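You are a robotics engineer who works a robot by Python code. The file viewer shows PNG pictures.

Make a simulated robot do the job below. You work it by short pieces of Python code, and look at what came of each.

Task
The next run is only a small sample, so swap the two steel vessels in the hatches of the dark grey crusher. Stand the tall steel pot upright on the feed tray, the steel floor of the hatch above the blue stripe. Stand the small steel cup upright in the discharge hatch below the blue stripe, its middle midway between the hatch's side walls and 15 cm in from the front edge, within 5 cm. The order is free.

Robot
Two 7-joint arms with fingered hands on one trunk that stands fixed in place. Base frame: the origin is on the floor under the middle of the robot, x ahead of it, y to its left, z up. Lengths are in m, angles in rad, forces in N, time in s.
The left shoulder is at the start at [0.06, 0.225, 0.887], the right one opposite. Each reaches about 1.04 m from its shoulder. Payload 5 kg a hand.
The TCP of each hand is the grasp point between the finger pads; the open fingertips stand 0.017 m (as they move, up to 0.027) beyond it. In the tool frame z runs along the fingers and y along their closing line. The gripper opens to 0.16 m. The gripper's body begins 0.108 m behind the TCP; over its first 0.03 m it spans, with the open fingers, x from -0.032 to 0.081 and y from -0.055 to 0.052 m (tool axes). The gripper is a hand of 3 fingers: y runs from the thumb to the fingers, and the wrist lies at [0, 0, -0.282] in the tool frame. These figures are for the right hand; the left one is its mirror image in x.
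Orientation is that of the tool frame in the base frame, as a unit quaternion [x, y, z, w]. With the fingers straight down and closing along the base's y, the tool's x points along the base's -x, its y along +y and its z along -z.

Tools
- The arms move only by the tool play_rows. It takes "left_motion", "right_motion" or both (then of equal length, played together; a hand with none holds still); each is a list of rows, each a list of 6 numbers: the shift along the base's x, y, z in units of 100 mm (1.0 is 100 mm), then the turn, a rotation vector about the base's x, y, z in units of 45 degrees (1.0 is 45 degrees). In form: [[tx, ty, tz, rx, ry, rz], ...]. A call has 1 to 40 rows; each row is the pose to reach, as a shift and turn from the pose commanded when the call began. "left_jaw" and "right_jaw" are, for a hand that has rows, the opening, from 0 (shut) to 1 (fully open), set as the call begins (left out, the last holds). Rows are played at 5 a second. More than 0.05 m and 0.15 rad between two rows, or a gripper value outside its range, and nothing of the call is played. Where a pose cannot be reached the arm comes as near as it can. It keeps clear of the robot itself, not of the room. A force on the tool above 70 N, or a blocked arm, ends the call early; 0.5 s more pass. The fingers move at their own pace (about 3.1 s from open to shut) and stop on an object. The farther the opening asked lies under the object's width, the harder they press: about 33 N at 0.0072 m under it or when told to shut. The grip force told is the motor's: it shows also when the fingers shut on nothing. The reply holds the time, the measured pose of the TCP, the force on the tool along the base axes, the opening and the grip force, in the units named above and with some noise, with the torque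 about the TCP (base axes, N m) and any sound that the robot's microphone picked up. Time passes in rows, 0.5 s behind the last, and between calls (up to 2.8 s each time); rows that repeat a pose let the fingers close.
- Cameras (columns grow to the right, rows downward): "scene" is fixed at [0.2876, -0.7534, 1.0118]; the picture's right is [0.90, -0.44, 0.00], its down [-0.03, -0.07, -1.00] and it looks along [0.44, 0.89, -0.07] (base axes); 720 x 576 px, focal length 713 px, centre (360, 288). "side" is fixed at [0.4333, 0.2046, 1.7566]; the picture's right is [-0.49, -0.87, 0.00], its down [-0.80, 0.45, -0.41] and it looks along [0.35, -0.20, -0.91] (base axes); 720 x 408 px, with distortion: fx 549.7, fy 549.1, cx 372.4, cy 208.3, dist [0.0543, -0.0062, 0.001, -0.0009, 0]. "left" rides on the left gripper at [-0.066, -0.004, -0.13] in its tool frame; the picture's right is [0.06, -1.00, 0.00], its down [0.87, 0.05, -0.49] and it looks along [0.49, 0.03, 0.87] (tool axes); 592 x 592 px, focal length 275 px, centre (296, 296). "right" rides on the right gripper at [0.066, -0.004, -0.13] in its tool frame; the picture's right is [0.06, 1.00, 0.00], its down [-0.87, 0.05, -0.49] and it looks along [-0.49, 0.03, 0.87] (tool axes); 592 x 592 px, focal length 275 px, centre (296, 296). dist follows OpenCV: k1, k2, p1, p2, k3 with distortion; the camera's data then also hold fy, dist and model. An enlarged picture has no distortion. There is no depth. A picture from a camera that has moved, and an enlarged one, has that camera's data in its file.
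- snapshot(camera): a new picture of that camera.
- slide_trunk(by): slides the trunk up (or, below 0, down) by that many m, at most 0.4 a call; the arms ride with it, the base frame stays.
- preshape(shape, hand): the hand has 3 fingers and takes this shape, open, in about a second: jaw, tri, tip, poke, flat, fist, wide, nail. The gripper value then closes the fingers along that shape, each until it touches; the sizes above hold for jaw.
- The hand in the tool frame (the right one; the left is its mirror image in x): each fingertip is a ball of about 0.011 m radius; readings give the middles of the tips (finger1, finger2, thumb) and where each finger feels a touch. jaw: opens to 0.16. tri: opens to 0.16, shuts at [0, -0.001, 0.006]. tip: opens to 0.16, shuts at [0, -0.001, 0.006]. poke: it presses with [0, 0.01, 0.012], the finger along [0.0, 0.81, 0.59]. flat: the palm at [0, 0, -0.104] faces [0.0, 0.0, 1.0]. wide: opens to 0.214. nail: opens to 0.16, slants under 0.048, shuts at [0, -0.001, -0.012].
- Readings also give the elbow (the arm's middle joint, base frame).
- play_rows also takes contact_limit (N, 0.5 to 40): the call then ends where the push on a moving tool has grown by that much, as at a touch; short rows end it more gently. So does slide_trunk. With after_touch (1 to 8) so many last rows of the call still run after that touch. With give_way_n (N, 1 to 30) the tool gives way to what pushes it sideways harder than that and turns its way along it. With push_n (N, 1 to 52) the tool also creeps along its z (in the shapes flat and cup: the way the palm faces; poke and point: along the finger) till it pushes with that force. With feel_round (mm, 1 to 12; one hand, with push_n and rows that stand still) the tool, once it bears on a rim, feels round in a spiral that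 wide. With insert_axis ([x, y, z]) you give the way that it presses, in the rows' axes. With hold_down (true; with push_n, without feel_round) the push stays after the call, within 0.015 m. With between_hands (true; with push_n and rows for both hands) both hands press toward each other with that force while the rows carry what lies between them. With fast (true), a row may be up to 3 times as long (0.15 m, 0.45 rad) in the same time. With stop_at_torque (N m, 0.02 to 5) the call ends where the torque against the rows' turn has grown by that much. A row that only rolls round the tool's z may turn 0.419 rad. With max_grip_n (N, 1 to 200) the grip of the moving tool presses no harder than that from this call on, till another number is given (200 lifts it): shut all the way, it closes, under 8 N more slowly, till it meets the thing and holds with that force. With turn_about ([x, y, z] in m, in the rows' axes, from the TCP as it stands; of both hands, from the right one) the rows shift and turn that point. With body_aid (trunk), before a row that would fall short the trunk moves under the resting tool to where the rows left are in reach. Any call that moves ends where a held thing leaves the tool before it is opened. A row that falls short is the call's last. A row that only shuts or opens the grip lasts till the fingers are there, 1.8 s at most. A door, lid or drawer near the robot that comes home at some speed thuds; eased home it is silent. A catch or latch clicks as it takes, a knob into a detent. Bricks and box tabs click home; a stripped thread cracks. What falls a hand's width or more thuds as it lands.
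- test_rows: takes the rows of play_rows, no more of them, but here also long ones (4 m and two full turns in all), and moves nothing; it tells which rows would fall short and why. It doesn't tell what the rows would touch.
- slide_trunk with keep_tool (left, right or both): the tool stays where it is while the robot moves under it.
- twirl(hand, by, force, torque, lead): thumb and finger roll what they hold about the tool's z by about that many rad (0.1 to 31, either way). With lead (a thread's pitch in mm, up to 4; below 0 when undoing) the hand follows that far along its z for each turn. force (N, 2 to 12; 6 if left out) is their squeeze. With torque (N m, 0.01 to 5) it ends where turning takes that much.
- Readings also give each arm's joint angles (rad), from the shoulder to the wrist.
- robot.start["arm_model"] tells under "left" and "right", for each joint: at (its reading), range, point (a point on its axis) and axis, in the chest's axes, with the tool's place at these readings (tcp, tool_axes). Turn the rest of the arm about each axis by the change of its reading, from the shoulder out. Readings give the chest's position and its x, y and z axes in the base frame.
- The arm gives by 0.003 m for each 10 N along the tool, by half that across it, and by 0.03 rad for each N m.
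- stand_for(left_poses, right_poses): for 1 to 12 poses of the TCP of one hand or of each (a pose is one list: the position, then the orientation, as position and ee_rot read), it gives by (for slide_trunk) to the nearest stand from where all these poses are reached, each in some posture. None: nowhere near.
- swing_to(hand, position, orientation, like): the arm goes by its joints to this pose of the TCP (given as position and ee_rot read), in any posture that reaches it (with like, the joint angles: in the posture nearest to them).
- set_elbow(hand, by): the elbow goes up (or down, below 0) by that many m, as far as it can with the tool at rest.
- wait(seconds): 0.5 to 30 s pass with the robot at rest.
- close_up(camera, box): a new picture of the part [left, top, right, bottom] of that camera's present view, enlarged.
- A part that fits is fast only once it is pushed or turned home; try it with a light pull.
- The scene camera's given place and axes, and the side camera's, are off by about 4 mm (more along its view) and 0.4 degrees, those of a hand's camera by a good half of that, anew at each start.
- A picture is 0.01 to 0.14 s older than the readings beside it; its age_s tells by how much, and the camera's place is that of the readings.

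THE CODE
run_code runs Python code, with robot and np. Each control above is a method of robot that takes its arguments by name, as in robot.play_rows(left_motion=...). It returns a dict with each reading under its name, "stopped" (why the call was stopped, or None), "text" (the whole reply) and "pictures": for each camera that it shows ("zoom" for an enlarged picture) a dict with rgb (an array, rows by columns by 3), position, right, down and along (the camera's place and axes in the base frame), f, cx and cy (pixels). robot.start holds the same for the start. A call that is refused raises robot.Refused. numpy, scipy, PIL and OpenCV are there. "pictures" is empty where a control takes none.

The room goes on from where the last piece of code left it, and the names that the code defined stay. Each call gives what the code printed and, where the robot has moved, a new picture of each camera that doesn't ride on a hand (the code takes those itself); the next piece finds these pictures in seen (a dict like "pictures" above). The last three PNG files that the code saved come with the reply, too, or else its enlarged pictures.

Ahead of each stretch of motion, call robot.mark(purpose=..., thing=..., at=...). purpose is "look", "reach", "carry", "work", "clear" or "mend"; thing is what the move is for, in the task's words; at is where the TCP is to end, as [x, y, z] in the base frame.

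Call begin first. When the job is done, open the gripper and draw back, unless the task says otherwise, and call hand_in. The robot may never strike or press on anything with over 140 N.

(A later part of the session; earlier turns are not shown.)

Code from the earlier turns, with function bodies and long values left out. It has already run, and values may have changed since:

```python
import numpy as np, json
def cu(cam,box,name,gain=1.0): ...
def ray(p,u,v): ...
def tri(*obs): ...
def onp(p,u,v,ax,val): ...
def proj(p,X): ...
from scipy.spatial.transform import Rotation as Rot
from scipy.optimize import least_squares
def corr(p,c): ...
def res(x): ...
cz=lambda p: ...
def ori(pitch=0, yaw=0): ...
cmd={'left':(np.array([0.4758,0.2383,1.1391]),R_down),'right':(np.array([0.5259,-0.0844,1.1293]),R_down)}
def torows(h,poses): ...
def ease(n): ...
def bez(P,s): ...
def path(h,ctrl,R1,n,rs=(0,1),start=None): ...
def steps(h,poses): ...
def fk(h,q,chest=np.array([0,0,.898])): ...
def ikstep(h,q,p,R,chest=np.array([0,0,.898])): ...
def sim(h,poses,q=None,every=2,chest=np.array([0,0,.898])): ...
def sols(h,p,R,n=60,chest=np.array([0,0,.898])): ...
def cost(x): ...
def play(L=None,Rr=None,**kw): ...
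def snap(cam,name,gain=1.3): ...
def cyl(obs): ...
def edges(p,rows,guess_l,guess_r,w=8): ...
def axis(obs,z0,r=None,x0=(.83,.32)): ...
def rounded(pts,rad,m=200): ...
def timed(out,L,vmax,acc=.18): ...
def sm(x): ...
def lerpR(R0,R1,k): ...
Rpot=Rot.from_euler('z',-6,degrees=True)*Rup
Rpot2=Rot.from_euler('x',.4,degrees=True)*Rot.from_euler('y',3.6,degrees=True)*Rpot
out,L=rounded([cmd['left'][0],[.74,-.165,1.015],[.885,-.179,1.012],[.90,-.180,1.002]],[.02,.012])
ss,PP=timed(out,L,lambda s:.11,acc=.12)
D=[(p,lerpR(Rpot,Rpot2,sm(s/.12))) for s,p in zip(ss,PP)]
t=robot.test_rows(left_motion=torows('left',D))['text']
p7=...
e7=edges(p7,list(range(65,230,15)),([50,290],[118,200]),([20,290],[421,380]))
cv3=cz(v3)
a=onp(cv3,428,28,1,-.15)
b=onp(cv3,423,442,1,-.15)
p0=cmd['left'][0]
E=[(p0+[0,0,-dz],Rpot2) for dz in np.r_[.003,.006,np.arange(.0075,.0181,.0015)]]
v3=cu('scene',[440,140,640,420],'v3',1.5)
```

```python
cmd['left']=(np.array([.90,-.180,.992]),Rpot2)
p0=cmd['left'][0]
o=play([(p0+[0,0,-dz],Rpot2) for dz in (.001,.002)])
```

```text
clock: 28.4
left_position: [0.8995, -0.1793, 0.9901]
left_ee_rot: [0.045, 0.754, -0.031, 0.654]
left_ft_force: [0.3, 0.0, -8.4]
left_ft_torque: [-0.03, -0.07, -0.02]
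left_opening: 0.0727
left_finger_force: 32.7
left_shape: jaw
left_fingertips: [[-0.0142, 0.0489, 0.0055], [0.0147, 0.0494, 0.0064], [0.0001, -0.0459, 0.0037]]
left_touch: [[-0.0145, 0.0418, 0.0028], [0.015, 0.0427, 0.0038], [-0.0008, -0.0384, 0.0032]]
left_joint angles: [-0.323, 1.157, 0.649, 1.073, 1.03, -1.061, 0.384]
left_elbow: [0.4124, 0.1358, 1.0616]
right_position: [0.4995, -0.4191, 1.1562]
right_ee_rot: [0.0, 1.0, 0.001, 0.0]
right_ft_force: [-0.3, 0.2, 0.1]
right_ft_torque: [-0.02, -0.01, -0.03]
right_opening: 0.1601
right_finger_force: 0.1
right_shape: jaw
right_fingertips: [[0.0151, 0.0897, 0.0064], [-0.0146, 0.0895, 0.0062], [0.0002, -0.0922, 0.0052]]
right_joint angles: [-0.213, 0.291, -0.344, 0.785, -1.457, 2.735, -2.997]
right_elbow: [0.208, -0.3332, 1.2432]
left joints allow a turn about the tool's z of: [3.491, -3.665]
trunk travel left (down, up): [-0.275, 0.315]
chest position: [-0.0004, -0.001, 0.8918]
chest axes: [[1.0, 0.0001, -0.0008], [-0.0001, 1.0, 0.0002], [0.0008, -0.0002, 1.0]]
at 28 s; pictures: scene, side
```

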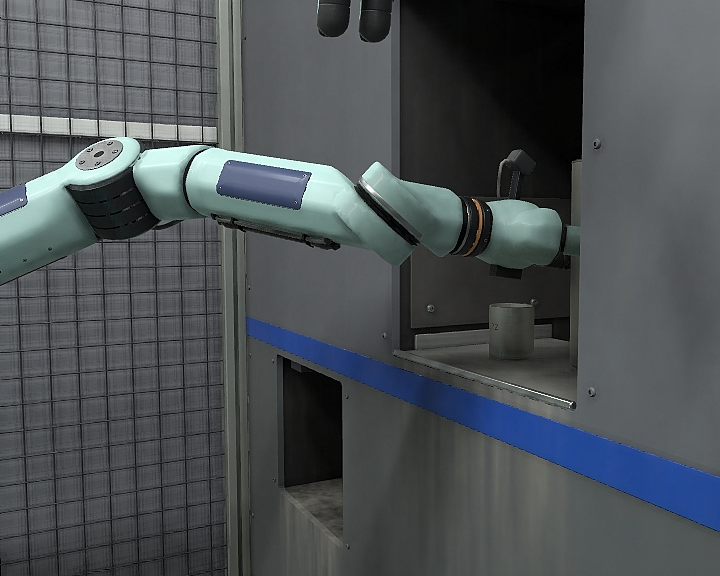

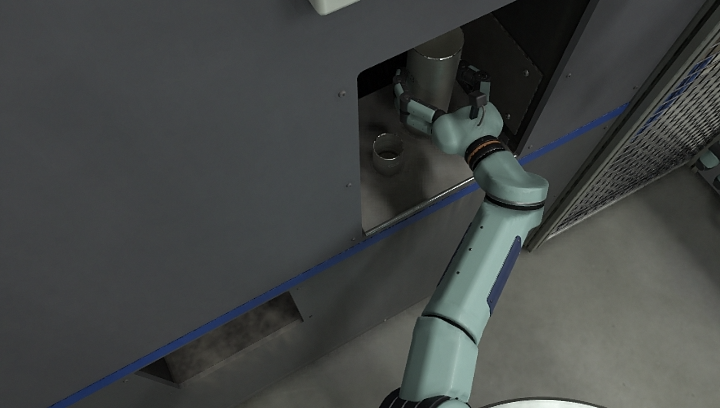

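```python
p0=cmd['left'][0]
o=play([(p0+[0,0,-dz],Rpot2) for dz in (.001,.002,.003)])
v3=cu('scene',[550,330,600,390],'v3',1.8);v3['cam']='scene'
```

```text
clock: 29.3
left_position: [0.8997, -0.1801, 0.9869]
left_ee_rot: [0.045, 0.754, -0.031, 0.655]
left_ft_force: [0.7, -0.2, -4.1]
left_ft_torque: [-0.08, -0.05, 0.0]
left_opening: 0.0727
left_finger_force: 33.1
left_shape: jaw
left_fingertips: [[-0.0142, 0.0489, 0.0055], [0.0147, 0.0494, 0.0064], [0.0001, -0.0459, 0.0037]]
left_touch: [[-0.0147, 0.042, 0.0037], [0.0148, 0.043, 0.0021], [-0.0001, -0.0381, 0.0035]]
left_joint angles: [-0.325, 1.161, 0.648, 1.073, 1.028, -1.063, 0.387]
left_elbow: [0.4141, 0.1359, 1.0598]
right_position: [0.4993, -0.4192, 1.1564]
right_ee_rot: [0.0, 1.0, 0.001, 0.001]
right_ft_force: [1.1, 0.5, 0.0]
right_ft_torque: [0.01, 0.0, 0.0]
right_opening: 0.1601
right_finger_force: 0.1
right_shape: jaw
right_fingertips: [[0.0151, 0.0897, 0.0064], [-0.0146, 0.0895, 0.0062], [0.0002, -0.0922, 0.0052]]
right_joint angles: [-0.213, 0.291, -0.344, 0.785, -1.457, 2.735, -2.997]
right_elbow: [0.208, -0.3332, 1.2432]
left joints allow a turn about the tool's z of: [3.665, -3.665]
trunk travel left (down, up): [-0.275, 0.315]
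chest position: [-0.0006, -0.001, 0.8918]
chest axes: [[1.0, 0.0, -0.0005], [0.0, 1.0, 0.0002], [0.0005, -0.0002, 1.0]]
v3 (576, 720, 3) {'position': array([ 0.2876, -0.7534,  1.0118]), 'right': array([ 0.8963, -0.4433,  0.    ]), 'down': array([-0.0326, -0.0659, -0.9973]), 'along': array([ 0.4421,  0.8939, -0.0735]), 'f': 6849.1, 'cx': -1704.0, 'cy': -403.2, 'age_s': 0.069}
at 29 s; pictures: scene, side, v3.png
```

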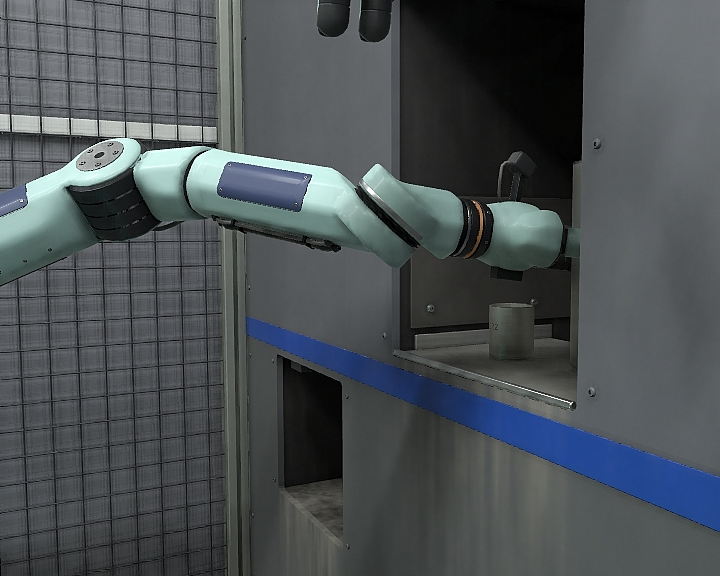

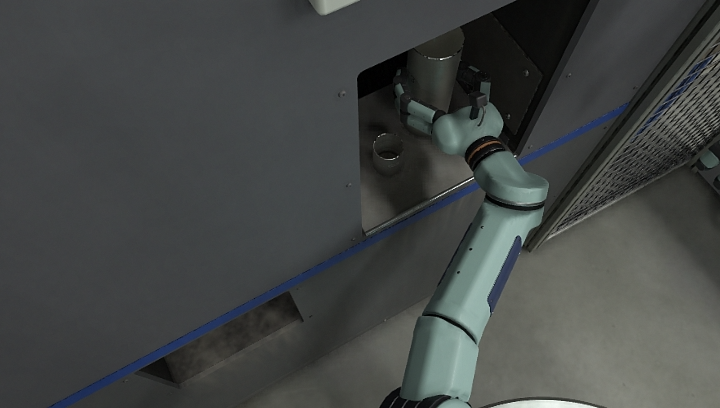

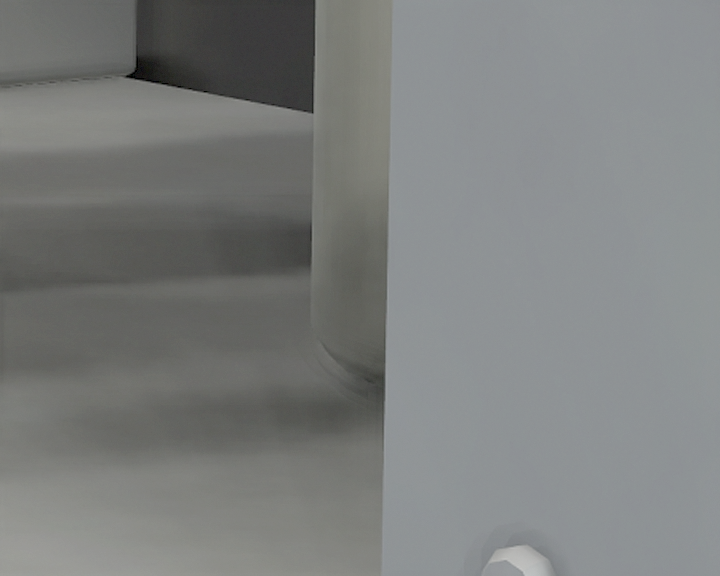

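```python
robot.mark(purpose='clear',thing='tall steel pot',at=[.81,-.168,.985])
o=play([(cmd['left'][0].copy(),Rpot2)],left_jaw=.70)
if o['left_opening']>.104 and o['left_finger_force']<2:
    F=path('left',[[.86,-.175,.987],[.812,-.167,.987]],Rpot2,7)
    o=play(F)
p9=snap('left','p9')
v5=cu('side',[360,30,560,220],'v5',1.7);v5['cam']='side'
```

```text
clock: 31.6
left_position: [0.8992, -0.1806, 0.9877]
left_ee_rot: [0.045, 0.754, -0.03, 0.654]
left_ft_force: [0.7, -0.5, -0.1]
left_mean force: [0.31, -0.14, -1.17]
left_ft_torque: [0.0, 0.0, -0.01]
left_opening: 0.1114
left_finger_force: 0.1
left_shape: jaw
left_fingertips: [[-0.0154, 0.0664, 0.0066], [0.0143, 0.0668, 0.0062], [-0.0003, -0.0685, 0.0043]]
left_joint angles: [-0.323, 1.161, 0.648, 1.075, 1.03, -1.063, 0.387]
left_elbow: [0.4141, 0.1359, 1.0598]
right_position: [0.4994, -0.4202, 1.1562]
right_ee_rot: [0.0, 1.0, 0.001, 0.001]
right_ft_force: [0.3, -0.2, -0.7]
right_mean force: [-0.14, -0.22, 0.07]
right_ft_torque: [-0.03, 0.03, -0.02]
right_opening: 0.1601
right_finger_force: 0.0
right_shape: jaw
right_fingertips: [[0.0151, 0.0897, 0.0064], [-0.0146, 0.0895, 0.0062], [0.0002, -0.0922, 0.0052]]
right_joint angles: [-0.213, 0.291, -0.344, 0.785, -1.457, 2.735, -2.997]
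right_elbow: [0.208, -0.3332, 1.2432]
left joints allow a turn about the tool's z of: [3.665, -3.665]
trunk travel left (down, up): [-0.275, 0.315]
chest position: [-0.0009, -0.0009, 0.8918]
chest axes: [[1.0, 0.0, -0.0001], [0.0, 1.0, 0.0001], [0.0001, -0.0001, 1.0]]
clock: 33.5
left_position: [0.8143, -0.1664, 0.9858]
left_ee_rot: [0.045, 0.753, -0.031, 0.655]
left_ft_force: [-0.1, -0.3, -0.6]
left_ft_torque: [0.0, 0.0, -0.01]
left_opening: 0.1114
left_finger_force: 0.0
left_shape: jaw
left_fingertips: [[-0.0154, 0.0664, 0.0066], [0.0143, 0.0668, 0.0062], [-0.0003, -0.0685, 0.0043]]
left_joint angles: [-0.279, 1.002, 0.67, 1.47, 1.077, -1.302, 0.641]
left_elbow: [0.3937, 0.1759, 1.1046]
right_position: [0.4994, -0.4203, 1.1562]
right_ee_rot: [0.0, 1.0, 0.001, 0.001]
right_ft_force: [-0.5, -0.1, -0.2]
right_ft_torque: [0.01, 0.02, 0.0]
right_opening: 0.1601
right_finger_force: 0.0
right_shape: jaw
right_fingertips: [[0.0151, 0.0897, 0.0064], [-0.0146, 0.0895, 0.0062], [0.0002, -0.0922, 0.0052]]
right_joint angles: [-0.211, 0.29, -0.344, 0.787, -1.456, 2.731, -2.993]
right_elbow: [0.2098, -0.3334, 1.2445]
left joints allow a turn about the tool's z of: [3.84, -3.491]
trunk travel left (down, up): [-0.275, 0.315]
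chest position: [-0.001, -0.0009, 0.892]
chest axes: [[1.0, 0.0, 0.0], [0.0, 1.0, 0.0001], [0.0, -0.0001, 1.0]]
v5 (411, 720, 3) {'position': array([0.4333, 0.2046, 1.7566]), 'right': array([-0.4926, -0.8703,  0.    ]), 'down': array([-0.7953,  0.4501, -0.4061]), 'along': array([ 0.3534, -0.2   , -0.9138]), 'f': 1194.2, 'cx': 170.7, 'cy': 385.9, 'age_s': 0.081}
at 34 s; pictures: scene, side, p9.png, v5.png
```

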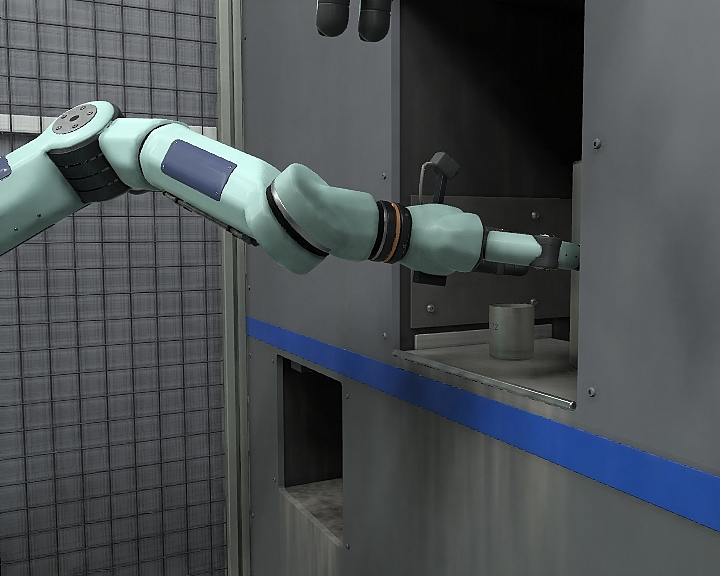

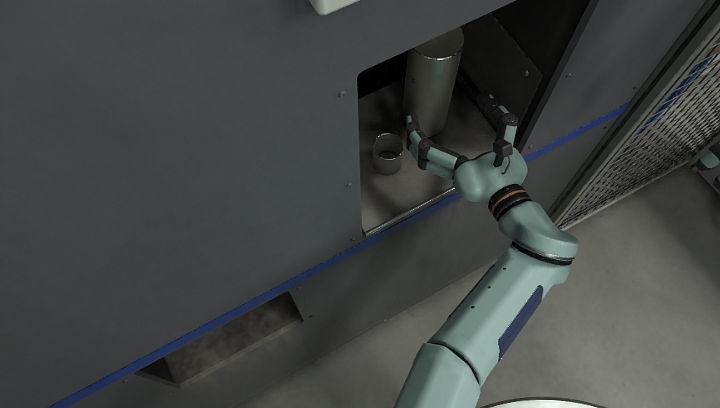

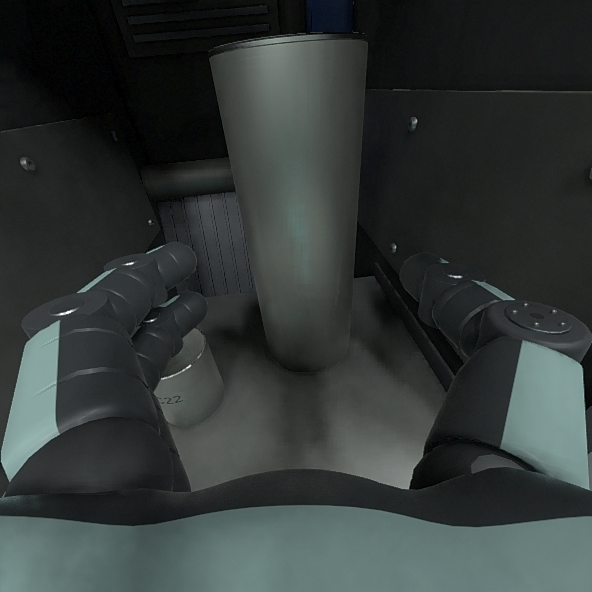

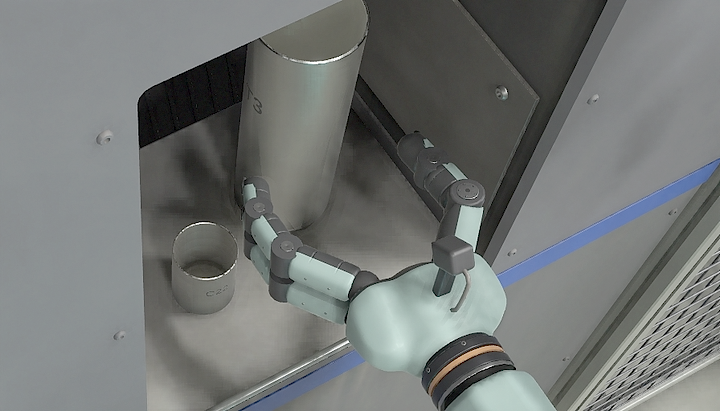

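```python
Rc=ori(14,0)
H=path('left',[[.78,-.15,.987],[.76,-.072,.965],[.782,-.070,.925]],Rc,10)
print(steps('left',H))
t=robot.test_rows(left_motion=torows('left',H+[(np.array([.838,-.069,.897]),Rc)]))['text'];print(t)
if 'short' not in t:
    robot.mark(purpose='reach',thing='small steel cup',at=[.837,-.069,.897])
    o=play(H,left_jaw=.54)
    p10=snap('left','p10')
    v6=cu('left',[200,190,400,390],'v6',1.4)
    v7=cu('scene',[360,240,600,420],'v7',1.5);v7['cam']='scene'
```

```text
(np.float64(0.021024523071301454), 0.02267391425701102)
every row is in reach
left fingertips at the last pose, as now bent (base frame): [[0.847, -0.003, 0.909], [0.84, -0.002, 0.88], [0.842, -0.137, 0.895]]
clock: 36.0
left_position: [0.7797, -0.0699, 0.9322]
left_ee_rot: [-0.003, 0.785, -0.009, 0.619]
left_ft_force: [-2.0, -0.2, 10.1]
left_ft_torque: [-0.52, -0.03, -0.12]
left_opening: 0.086
left_finger_force: 0.0
left_shape: jaw
left_fingertips: [[-0.0154, 0.0531, 0.0061], [0.0151, 0.0529, 0.0062], [0.0003, -0.0555, 0.0048]]
left_touch: [-, -, [0.0094, -0.0548, 0.0073]]
left_joint angles: [-0.155, 0.878, 0.648, 1.754, 1.169, -1.407, 0.841]
left_elbow: [0.3805, 0.235, 1.1295]
right_position: [0.499, -0.4197, 1.1567]
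right_ee_rot: [0.0, 1.0, 0.001, 0.001]
right_ft_force: [-0.2, -0.1, 0.1]
right_ft_torque: [-0.04, 0.02, 0.03]
right_opening: 0.1601
right_finger_force: 0.0
right_shape: jaw
right_fingertips: [[0.0151, 0.0897, 0.0064], [-0.0146, 0.0895, 0.0062], [0.0002, -0.0922, 0.0052]]
right_joint angles: [-0.211, 0.29, -0.342, 0.787, -1.454, 2.73, -2.99]
right_elbow: [0.2098, -0.3334, 1.2445]
left joints allow a turn about the tool's z of: [4.014, -3.142]
trunk travel left (down, up): [-0.275, 0.315]
chest position: [0.0001, -0.0006, 0.8917]
chest axes: [[1.0, -0.0001, 0.0007], [0.0001, 1.0, 0.0001], [-0.0007, -0.0001, 1.0]]
v6 (592, 592, 3) {'position': array([ 0.6695, -0.0726,  1.0248]), 'right': array([-0.0228, -0.9988, -0.0424]), 'down': array([-0.6791,  0.0466, -0.7326]), 'along': array([ 0.7337,  0.0121, -0.6793]), 'f': 813.8, 'cx': 284.2, 'cy': 313.8, 'age_s': 0.089}
v7 (576, 720, 3) {'position': array([ 0.2876, -0.7534,  1.0118]), 'right': array([ 0.8963, -0.4433,  0.    ]), 'down': array([-0.0326, -0.0659, -0.9973]), 'along': array([ 0.4421,  0.8939, -0.0735]), 'f': 2140.3, 'cx': 0.0, 'cy': 162.0, 'age_s': 0.092}
at 36 s; pictures: scene, side, p10.png, v6.png, v7.png
```

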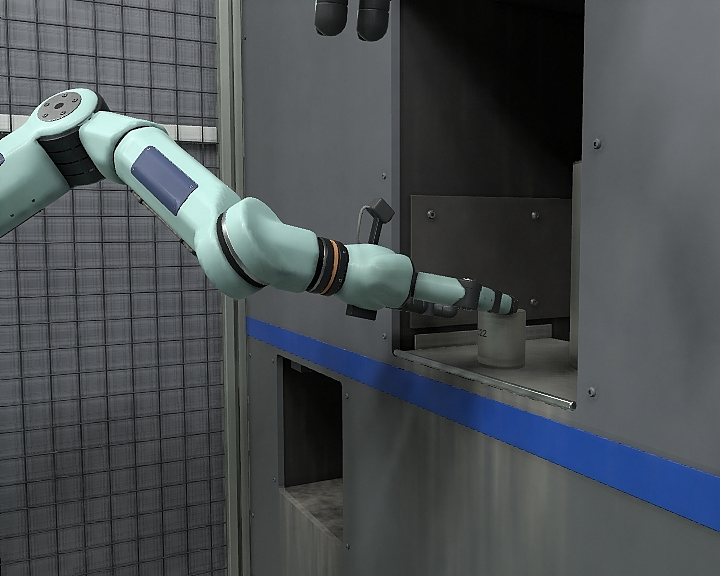

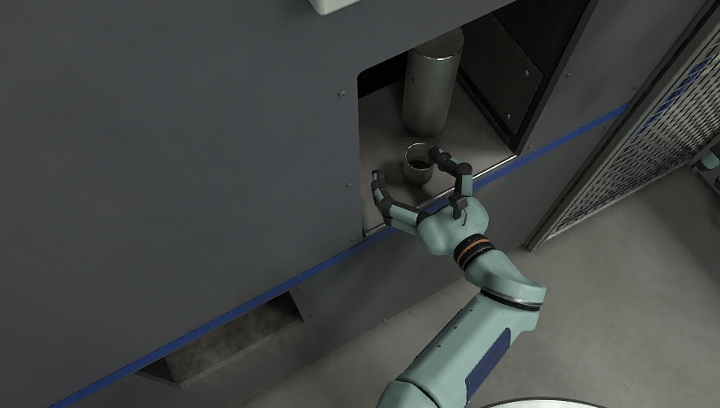

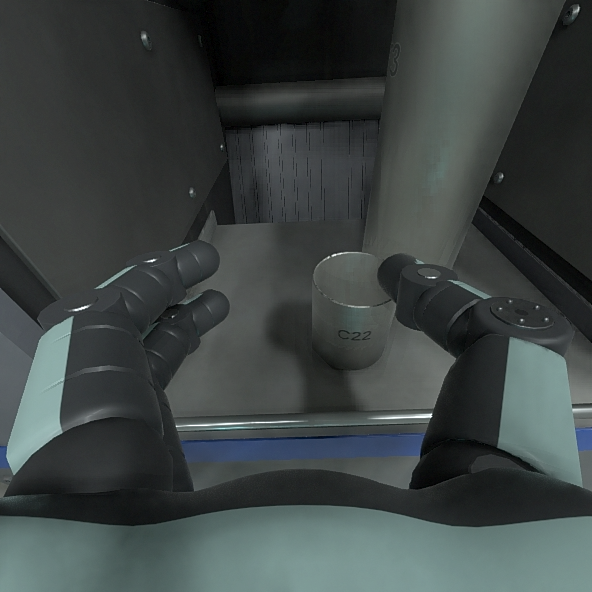

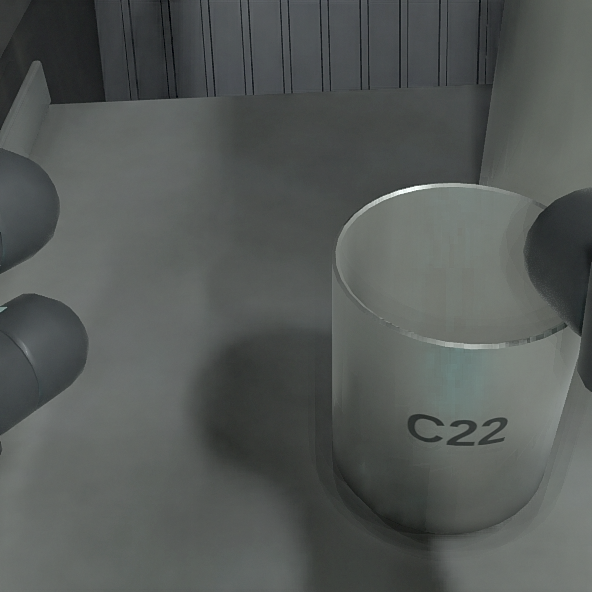

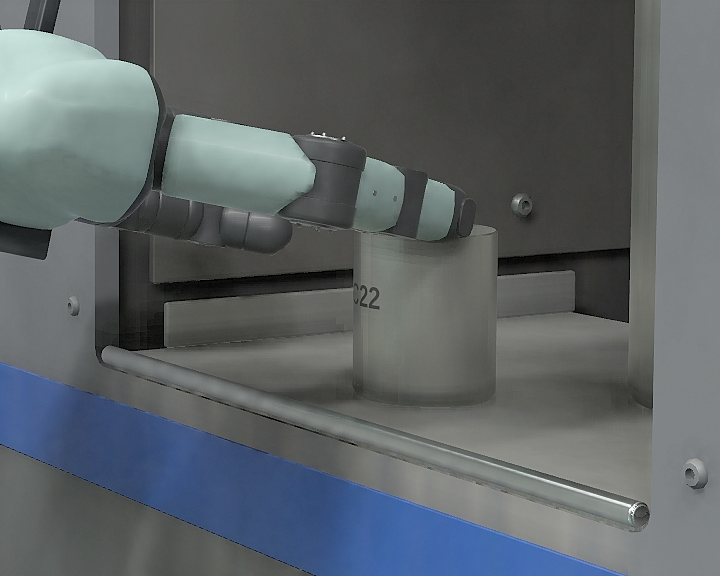

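```python
v8=cu('side',[360,90,500,220],'v8',1.7);v8['cam']='side'
def circ(P,r=None):
    P=np.array(P)[:,:2];f=least_squares(lambda a:np.linalg.norm(P-a[:2],axis=1)-(r or a[2]),[*P.mean(0),.026]);return f.x.round(4),np.abs(f.fun).max().round(4)
rimpx=((334,255),(352,215),(400,190),(450,184),(505,191),(352,298),(400,331),(470,348),(530,342),(565,326))
for z_ in (.920,.924,.928): print(z_,circ([onp(v6,u,v,2,z_) for u,v in rimpx]))
print('tri',tri((v6,460,262),(cz(v7),425,230)))
print('pot',axis(edges(p10,range(10,200,15),([0,250],[397,363]),([0,250],[562,462])),.99,.0415,x0=(.89,-.18)))
e9=edges(p9,range(70,270,15),([60,280],[210,255]),([60,280],[367,353]));print('pot before',axis(e9,.99,.0415,x0=(.89,-.18)))
```

```text
v8 (411, 720, 3) {'position': array([0.4333, 0.2046, 1.7566]), 'right': array([-0.4926, -0.8703,  0.    ]), 'down': array([-0.7953,  0.4501, -0.4061]), 'along': array([ 0.3534, -0.2   , -0.9138]), 'f': 1741.3, 'cx': 178.0, 'cy': 374.3, 'age_s': 0.084}
0.92 (array([ 0.7974, -0.1072,  0.026 ]), np.float64(0.0003))
0.924 (array([ 0.7925, -0.1059,  0.025 ]), np.float64(0.0003))
0.928 (array([ 0.7876, -0.1046,  0.024 ]), np.float64(0.0003))
tri (array([ 0.7936, -0.106 ,  0.9227]), [0.0009, 0.0009])
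pot (array([ 0.8934, -0.1803]), array([-10.01,   7.25]), np.float64(0.041), np.float64(0.0049))
pot before (array([ 0.8896, -0.1777]), array([-0.27,  0.16]), np.float64(0.041), np.float64(0.0052))
at 36 s; pictures: v8.png
```

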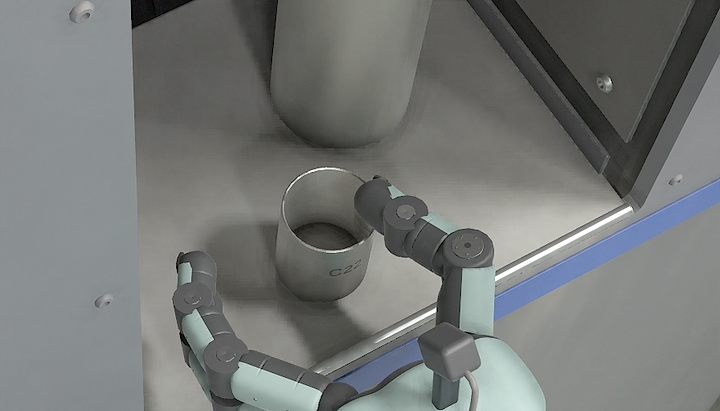

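```python
robot.mark(purpose='mend',thing='small steel cup',at=[.79,-.105,.94])
M=[(np.array(p),Rc) for p in ([.781,-.070,.934],[.781,-.071,.943],[.783,-.079,.947],[.786,-.092,.947],[.789,-.102,.944],[.790,-.105,.941])]
o=play(M)
p11=snap('left','p11')
v9=cu('left',[200,220,400,420],'v9',1.4)
v10=cu('scene',[360,240,600,420],'v10',1.5);v10['cam']='scene'
```

```text
clock: 37.5
left_position: [0.7894, -0.1037, 0.941]
left_ee_rot: [0.002, 0.788, -0.001, 0.616]
left_ft_force: [0.0, -0.6, -0.1]
left_ft_torque: [0.03, 0.0, 0.0]
left_opening: 0.0856
left_finger_force: 0.0
left_shape: jaw
left_fingertips: [[-0.0154, 0.0531, 0.0061], [0.0151, 0.0529, 0.0062], [-0.0002, -0.0544, 0.0045]]
left_joint angles: [-0.223, 0.93, 0.651, 1.637, 1.225, -1.412, 0.756]
left_elbow: [0.3879, 0.206, 1.1242]
right_position: [0.4993, -0.419, 1.1556]
right_ee_rot: [0.0, 1.0, 0.001, 0.001]
right_ft_force: [-1.0, -0.5, 0.0]
right_ft_torque: [-0.02, 0.0, -0.03]
right_opening: 0.1601
right_finger_force: 0.0
right_shape: jaw
right_fingertips: [[0.0151, 0.0897, 0.0064], [-0.0146, 0.0895, 0.0062], [0.0002, -0.0922, 0.0052]]
right_joint angles: [-0.213, 0.29, -0.342, 0.789, -1.454, 2.73, -2.99]
right_elbow: [0.2098, -0.3334, 1.2445]
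left joints allow a turn about the tool's z of: [3.84, -3.142]
trunk travel left (down, up): [-0.275, 0.315]
chest position: [0.0004, -0.0005, 0.8923]
chest axes: [[1.0, 0.0, -0.0002], [0.0, 1.0, 0.0002], [0.0002, -0.0002, 1.0]]
v9 (592, 592, 3) {'position': array([ 0.6802, -0.1078,  1.0369]), 'right': array([-0.0186, -0.9979, -0.0614]), 'down': array([-0.6862,  0.0574, -0.7252]), 'along': array([ 0.7273,  0.0288, -0.6858]), 'f': 813.8, 'cx': 284.2, 'cy': 225.0, 'age_s': 0.091}
v10 (576, 720, 3) {'position': array([ 0.2876, -0.7534,  1.0118]), 'right': array([ 0.8963, -0.4433,  0.    ]), 'down': array([-0.0326, -0.0659, -0.9973]), 'along': array([ 0.4421,  0.8939, -0.0735]), 'f': 2140.3, 'cx': 0.0, 'cy': 162.0, 'age_s': 0.093}
at 38 s; pictures: scene, side, p11.png, v9.png, v10.png
```

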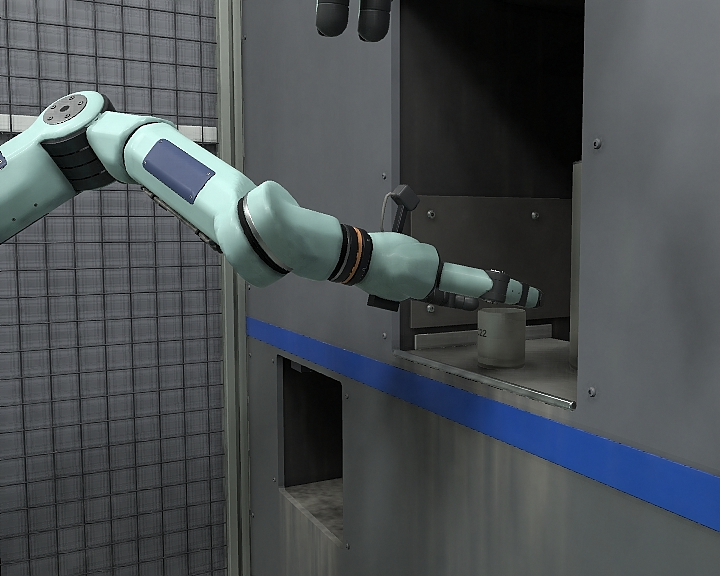

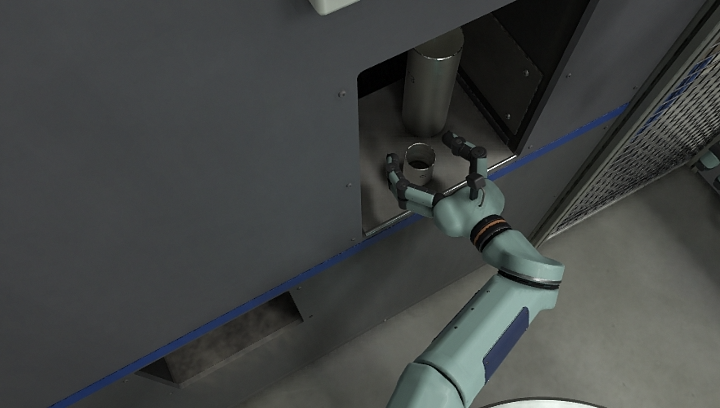

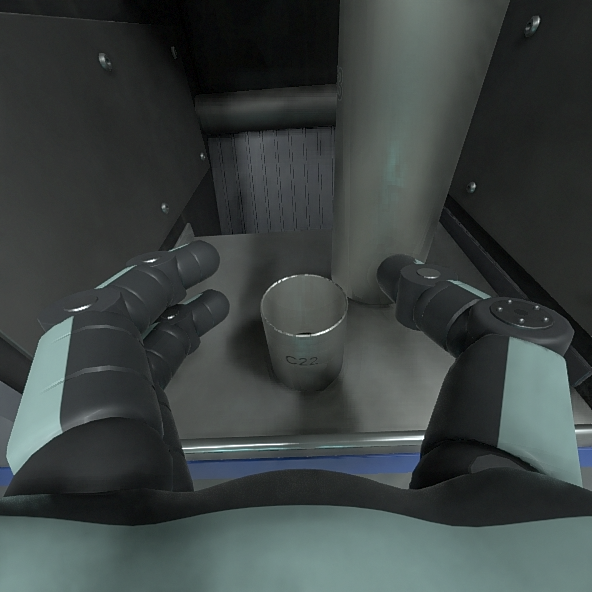

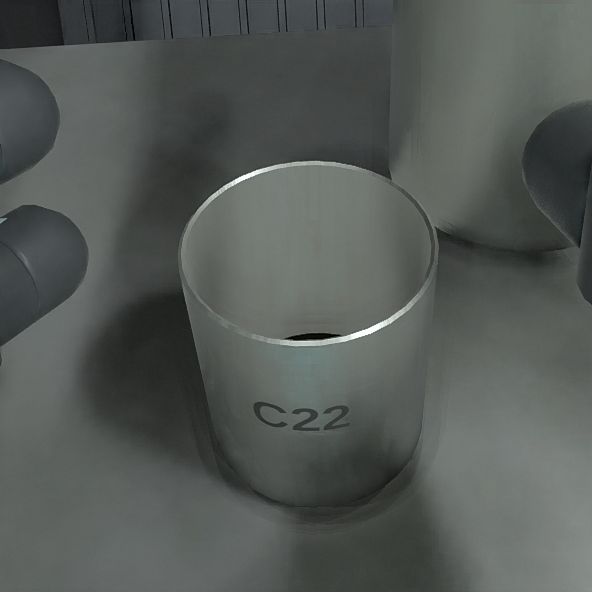

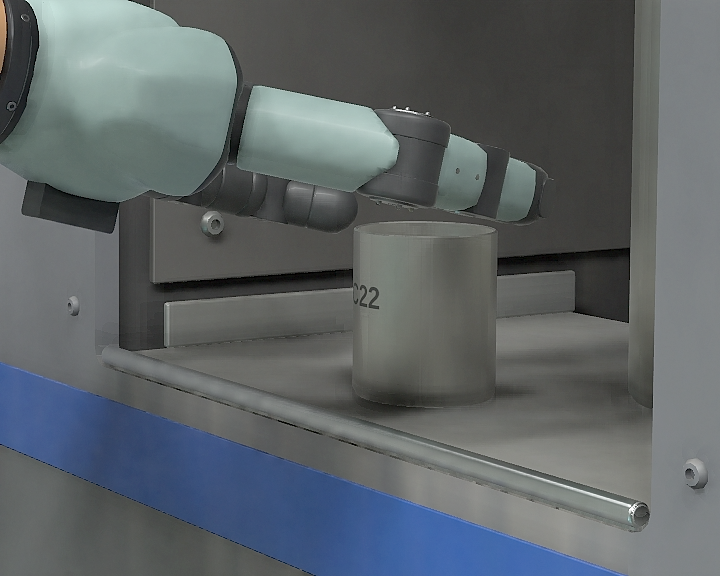

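```python
rimpx=((178,260),(195,208),(245,174),(310,161),(375,171),(420,204),(438,255),(420,300),(375,332),(310,346),(245,334),(197,303))
for z_ in (.916,.920,.924): print(z_,circ([onp(v9,u,v,2,z_) for u,v in rimpx]))
for z_ in (.855,.858,.861): print(z_,circ([onp(v9,u,v,2,z_) for u,v in ((222,462),(250,489),(290,505),(320,507),(360,499),(395,475),(415,448))]))
```

```text
0.916 (array([ 0.8026, -0.1075,  0.0274]), np.float64(0.0004))
0.92 (array([ 0.7986, -0.1075,  0.0265]), np.float64(0.0004))
0.924 (array([ 0.7945, -0.1075,  0.0256]), np.float64(0.0004))
0.855 (array([ 0.8027, -0.1068,  0.028 ]), np.float64(0.0002))
0.858 (array([ 0.8007, -0.1068,  0.0275]), np.float64(0.0002))
0.861 (array([ 0.7987, -0.1068,  0.027 ]), np.float64(0.0001))
at 38 s; pictures: none, as the robot has not moved
```

```python
robot.mark(purpose='reach',thing='small steel cup',at=[.795,-.1075,.898])
o=play(path('left',[[.7945,-.1075,.898]],Rc,6))
p12=snap('left','p12')
v10=cu('scene',[360,240,600,420],'v10',1.5);v10['cam']='scene'
v11=cu('left',[180,160,420,400],'v11',1.4)
```

```text
clock: 39.2
left_position: [0.794, -0.1069, 0.8979]
left_ee_rot: [0.002, 0.788, -0.002, 0.616]
left_ft_force: [-0.3, -0.7, 0.1]
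left_ft_torque: [0.02, 0.01, -0.01]
left_opening: 0.0856
left_finger_force: 0.0
left_shape: jaw
left_fingertips: [[-0.0154, 0.0531, 0.0061], [0.0151, 0.0529, 0.0062], [-0.0002, -0.0544, 0.0045]]
left_joint angles: [-0.215, 0.997, 0.627, 1.644, 1.162, -1.438, 0.827]
left_elbow: [0.4001, 0.1995, 1.0961]
right_position: [0.4993, -0.4189, 1.1556]
right_ee_rot: [0.0, 1.0, 0.001, 0.001]
right_ft_force: [-0.3, 0.2, 0.2]
right_ft_torque: [0.0, 0.0, 0.0]
right_opening: 0.1601
right_finger_force: 0.2
right_shape: jaw
right_fingertips: [[0.0151, 0.0897, 0.0064], [-0.0146, 0.0895, 0.0062], [0.0002, -0.0922, 0.0052]]
right_joint angles: [-0.215, 0.293, -0.349, 0.778, -1.466, 2.745, -3.007]
right_elbow: [0.2123, -0.3347, 1.2447]
left joints allow a turn about the tool's z of: [4.014, -3.142]
trunk travel left (down, up): [-0.275, 0.315]
chest position: [0.0011, 0.0001, 0.8908]
chest axes: [[1.0, 0.0, -0.0001], [0.0, 1.0, 0.0001], [0.0001, -0.0001, 1.0]]
v10 (576, 720, 3) {'position': array([ 0.2876, -0.7534,  1.0118]), 'right': array([ 0.8963, -0.4433,  0.    ]), 'down': array([-0.0326, -0.0659, -0.9973]), 'along': array([ 0.4421,  0.8939, -0.0735]), 'f': 2140.3, 'cx': 0.0, 'cy': 162.0, 'age_s': 0.095}
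v11 (592, 592, 3) {'position': array([ 0.6852, -0.1103,  0.993 ]), 'right': array([-0.0201, -0.998 , -0.0595]), 'down': array([-0.6881,  0.057 , -0.7234]), 'along': array([ 0.7254,  0.0263, -0.6878]), 'f': 678.1, 'cx': 286.1, 'cy': 335.5, 'age_s': 0.092}
at 39 s; pictures: scene, side, p12.png, v10.png, v11.png
```

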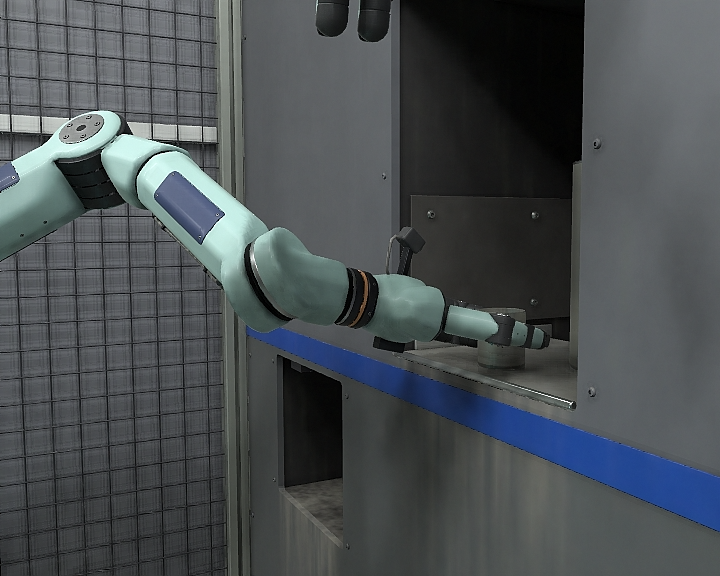

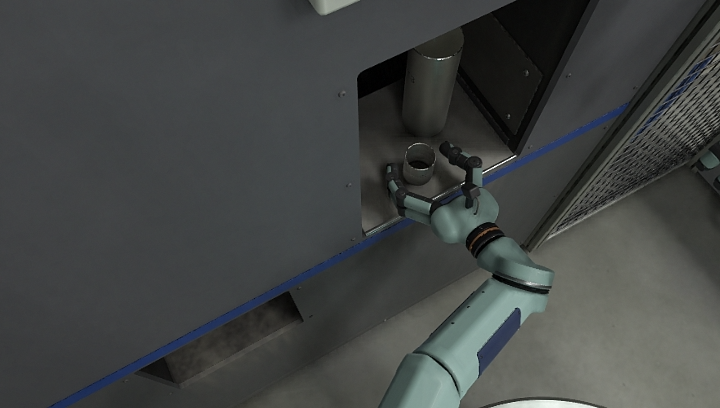

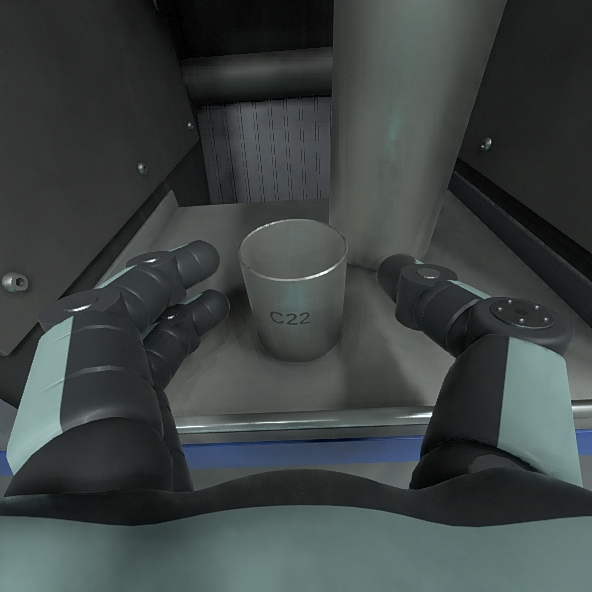

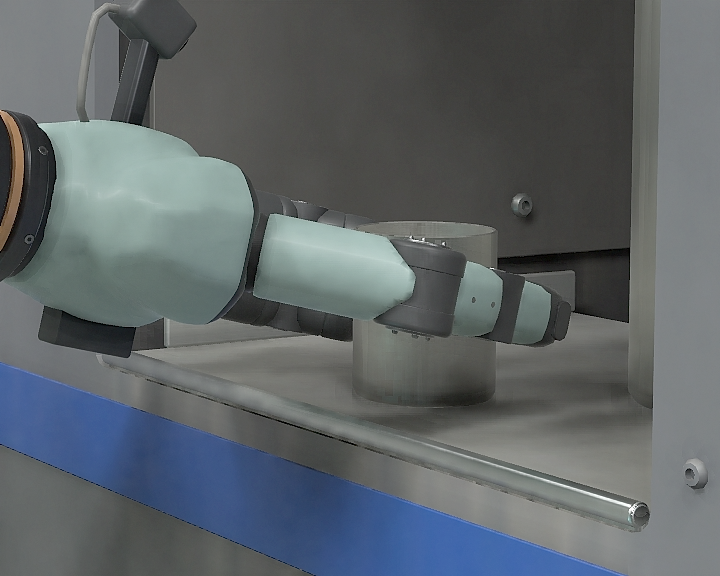

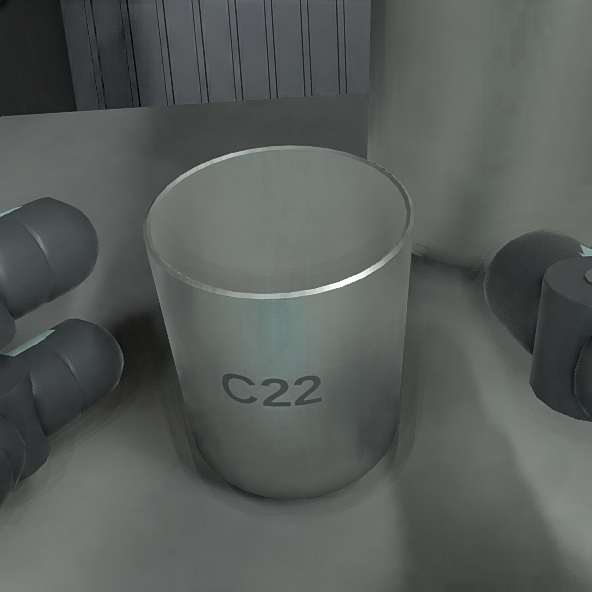

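```python
rim2=((144,228),(165,186),(220,156),(290,145),(355,156),(398,183),(413,215),(395,253),(345,283),(270,299),(205,289),(160,262))
for z_ in (.918,.921,.924): print(z_,circ([onp(v11,u,v,2,z_) for u,v in rim2]))
o=play([(cmd['left'][0].copy(),Rc)],left_jaw=0.0,max_grip_n=18)
p13=snap('left','p13')
v12=cu('left',[180,160,420,400],'v12',1.4)
```

```text
0.918 (array([ 0.8006, -0.1063,  0.0266]), np.float64(0.0004))
0.921 (array([ 0.796 , -0.1065,  0.0256]), np.float64(0.0004))
0.924 (array([ 0.7914, -0.1066,  0.0245]), np.float64(0.0004))
clock: 41.6
left_position: [0.7941, -0.107, 0.898]
left_ee_rot: [0.002, 0.788, -0.002, 0.616]
left_ft_force: [-0.5, 0.7, 1.1]
left_mean force: [0.19, 0.06, 0.04]
left_ft_torque: [-0.03, 0.04, -0.03]
left_opening: 0.0469
left_finger_force: 18.5
left_shape: jaw
left_fingertips: [[-0.0147, 0.0335, 0.006], [0.0149, 0.0353, 0.0062], [-0.0002, -0.0342, 0.0052]]
left_touch: [[-0.0146, 0.0262, 0.0032], [0.0143, 0.0263, 0.0071], [-0.0005, -0.0246, 0.0029]]
left_joint angles: [-0.215, 0.997, 0.628, 1.642, 1.164, -1.436, 0.826]
left_elbow: [0.4001, 0.1995, 1.0961]
right_position: [0.4993, -0.4189, 1.1556]
right_ee_rot: [0.0, 1.0, 0.001, 0.001]
right_ft_force: [0.3, 0.1, -0.2]
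right_mean force: [-0.09, -0.12, 0.01]
right_ft_torque: [0.0, 0.05, -0.02]
right_opening: 0.1601
right_finger_force: 0.1
right_shape: jaw
right_fingertips: [[0.0151, 0.0897, 0.0064], [-0.0146, 0.0895, 0.0062], [0.0002, -0.0922, 0.0052]]
right_joint angles: [-0.215, 0.293, -0.349, 0.778, -1.466, 2.745, -3.007]
right_elbow: [0.2123, -0.3347, 1.2447]
left joints allow a turn about the tool's z of: [4.014, -3.142]
trunk travel left (down, up): [-0.275, 0.315]
chest position: [0.0011, 0.0001, 0.8908]
chest axes: [[1.0, 0.0, -0.0001], [0.0, 1.0, 0.0001], [0.0001, -0.0001, 1.0]]
v12 (592, 592, 3) {'position': array([ 0.6853, -0.1104,  0.9933]), 'right': array([-0.0203, -0.998 , -0.0595]), 'down': array([-0.6886,  0.0571, -0.7229]), 'along': array([ 0.7249,  0.0263, -0.6883]), 'f': 678.1, 'cx': 286.1, 'cy': 335.5, 'age_s': 0.077}
at 42 s; pictures: scene, side, p13.png, v12.png
```

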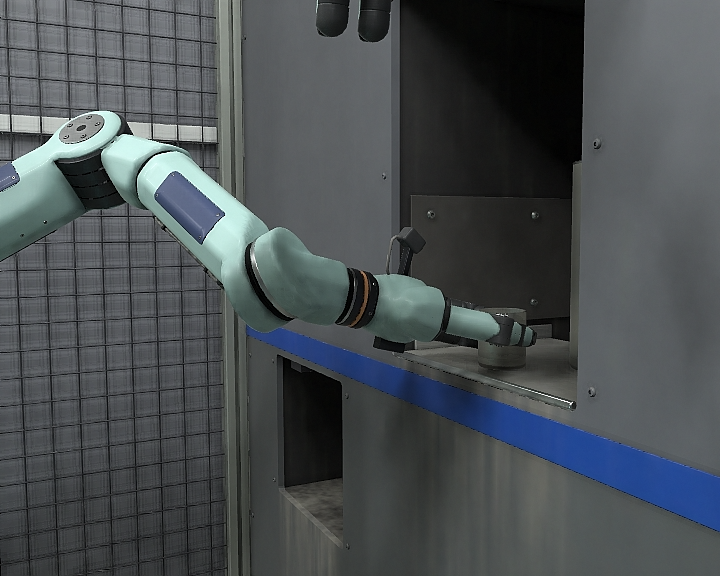

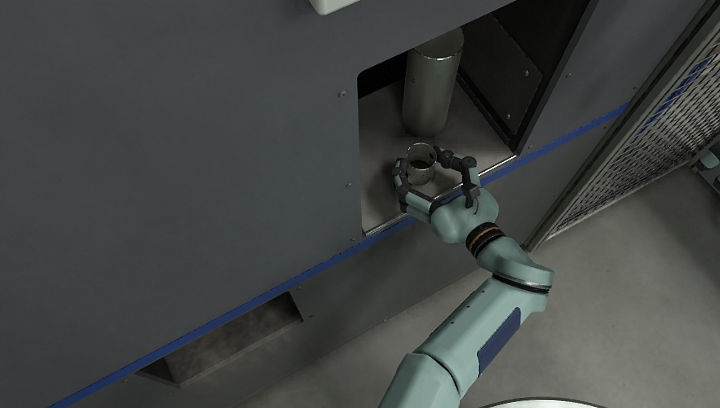

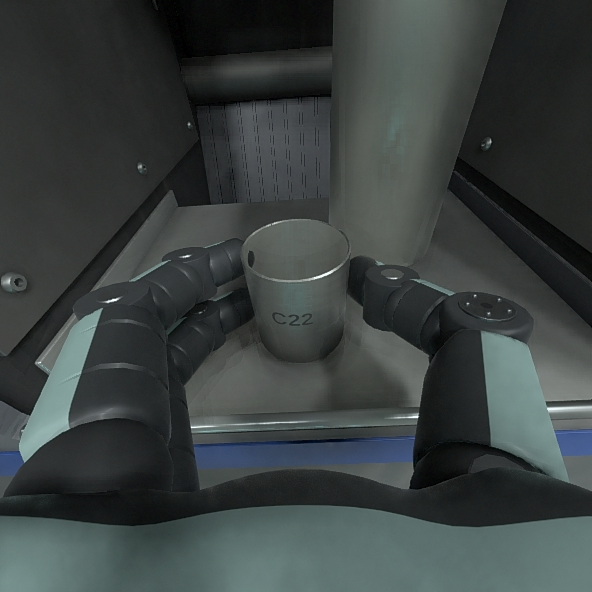

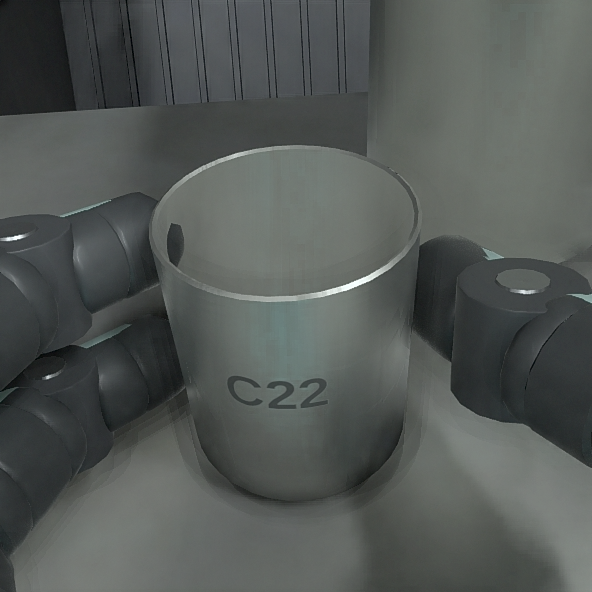

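```python
out,L=rounded([cmd['left'][0],[.7935,-.1075,.925],[.66,-.1075,.925],[.66,.336,.60],[.695,.338,.598]],[.018,.035,.03])
ss,PP=timed(out,L,lambda s:.06 if s<.03 else (.12 if s<.16 else .2))
K=[(p,Rc) for p in PP]
print(len(K),steps('left',K))
t=robot.test_rows(left_motion=torows('left',K+[(np.array([.88,.338,.59]),Rc),(np.array([.88,.338,.57]),Rc)]))['text'];print(t)
if 'short' not in t:
    robot.mark(purpose='carry',thing='small steel cup',at=[.88,.338,.572])
    o=play(K)
    p14=snap('left','p14',1.6)
    v13=cu('scene',[190,400,390,560],'v13',1.6);v13['cam']='scene'
    v14=cu('left',[180,160,420,400],'v14',1.6)
```

```text
27 (np.float64(0.03889219801717952), 0.0)
every row is in reach
left fingertips at the last pose, as now bent (base frame): [[0.889, 0.372, 0.582], [0.882, 0.373, 0.553], [0.885, 0.304, 0.568]]
clock: 47.4
left_position: [0.697, 0.3384, 0.5976]
left_ee_rot: [-0.002, 0.787, 0.0, 0.616]
left_ft_force: [0.0, -0.3, -1.0]
left_ft_torque: [-0.02, -0.02, 0.0]
left_opening: 0.0469
left_finger_force: 17.8
left_shape: jaw
left_fingertips: [[-0.0147, 0.0335, 0.006], [0.0149, 0.0353, 0.0062], [-0.0002, -0.0342, 0.0052]]
left_touch: [[-0.0147, 0.0256, 0.0029], [0.0152, 0.0268, 0.0071], [-0.0003, -0.025, 0.003]]
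left_joint angles: [0.501, 1.014, 0.037, 2.11, 0.073, -1.569, 1.653]
left_elbow: [0.377, 0.4479, 0.9977]
right_position: [0.4993, -0.4188, 1.1557]
right_ee_rot: [0.0, 1.0, 0.001, 0.001]
right_ft_force: [-0.5, -0.5, 0.0]
right_ft_torque: [-0.01, -0.02, -0.02]
right_opening: 0.1601
right_finger_force: 0.0
right_shape: jaw
right_fingertips: [[0.0151, 0.0897, 0.0064], [-0.0146, 0.0895, 0.0062], [0.0002, -0.0922, 0.0052]]
right_joint angles: [-0.211, 0.288, -0.34, 0.791, -1.45, 2.724, -2.985]
right_elbow: [0.2089, -0.3368, 1.2442]
left joints allow a turn about the tool's z of: [6.283, -3.491]
trunk travel left (down, up): [-0.275, 0.315]
chest position: [0.0009, -0.0009, 0.8917]
chest axes: [[1.0, 0.0, -0.0002], [0.0, 1.0, -0.0001], [0.0002, 0.0001, 1.0]]
v13 (576, 720, 3) {'position': array([ 0.2876, -0.7534,  1.0118]), 'right': array([ 0.8963, -0.4433,  0.    ]), 'down': array([-0.0326, -0.0659, -0.9973]), 'along': array([ 0.4421,  0.8939, -0.0735]), 'f': 2568.4, 'cx': 612.0, 'cy': -403.2, 'age_s': 0.102}
v14 (592, 592, 3) {'position': array([0.5872, 0.3344, 0.6938]), 'right': array([-0.0108, -0.9983, -0.058 ]), 'down': array([-0.6863,  0.0496, -0.7256]), 'along': array([ 0.7273,  0.032 , -0.6856]), 'f': 678.1, 'cx': 286.1, 'cy': 335.5, 'age_s': 0.099}
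at 47 s; pictures: scene, side, p14.png, v13.png, v14.png
```

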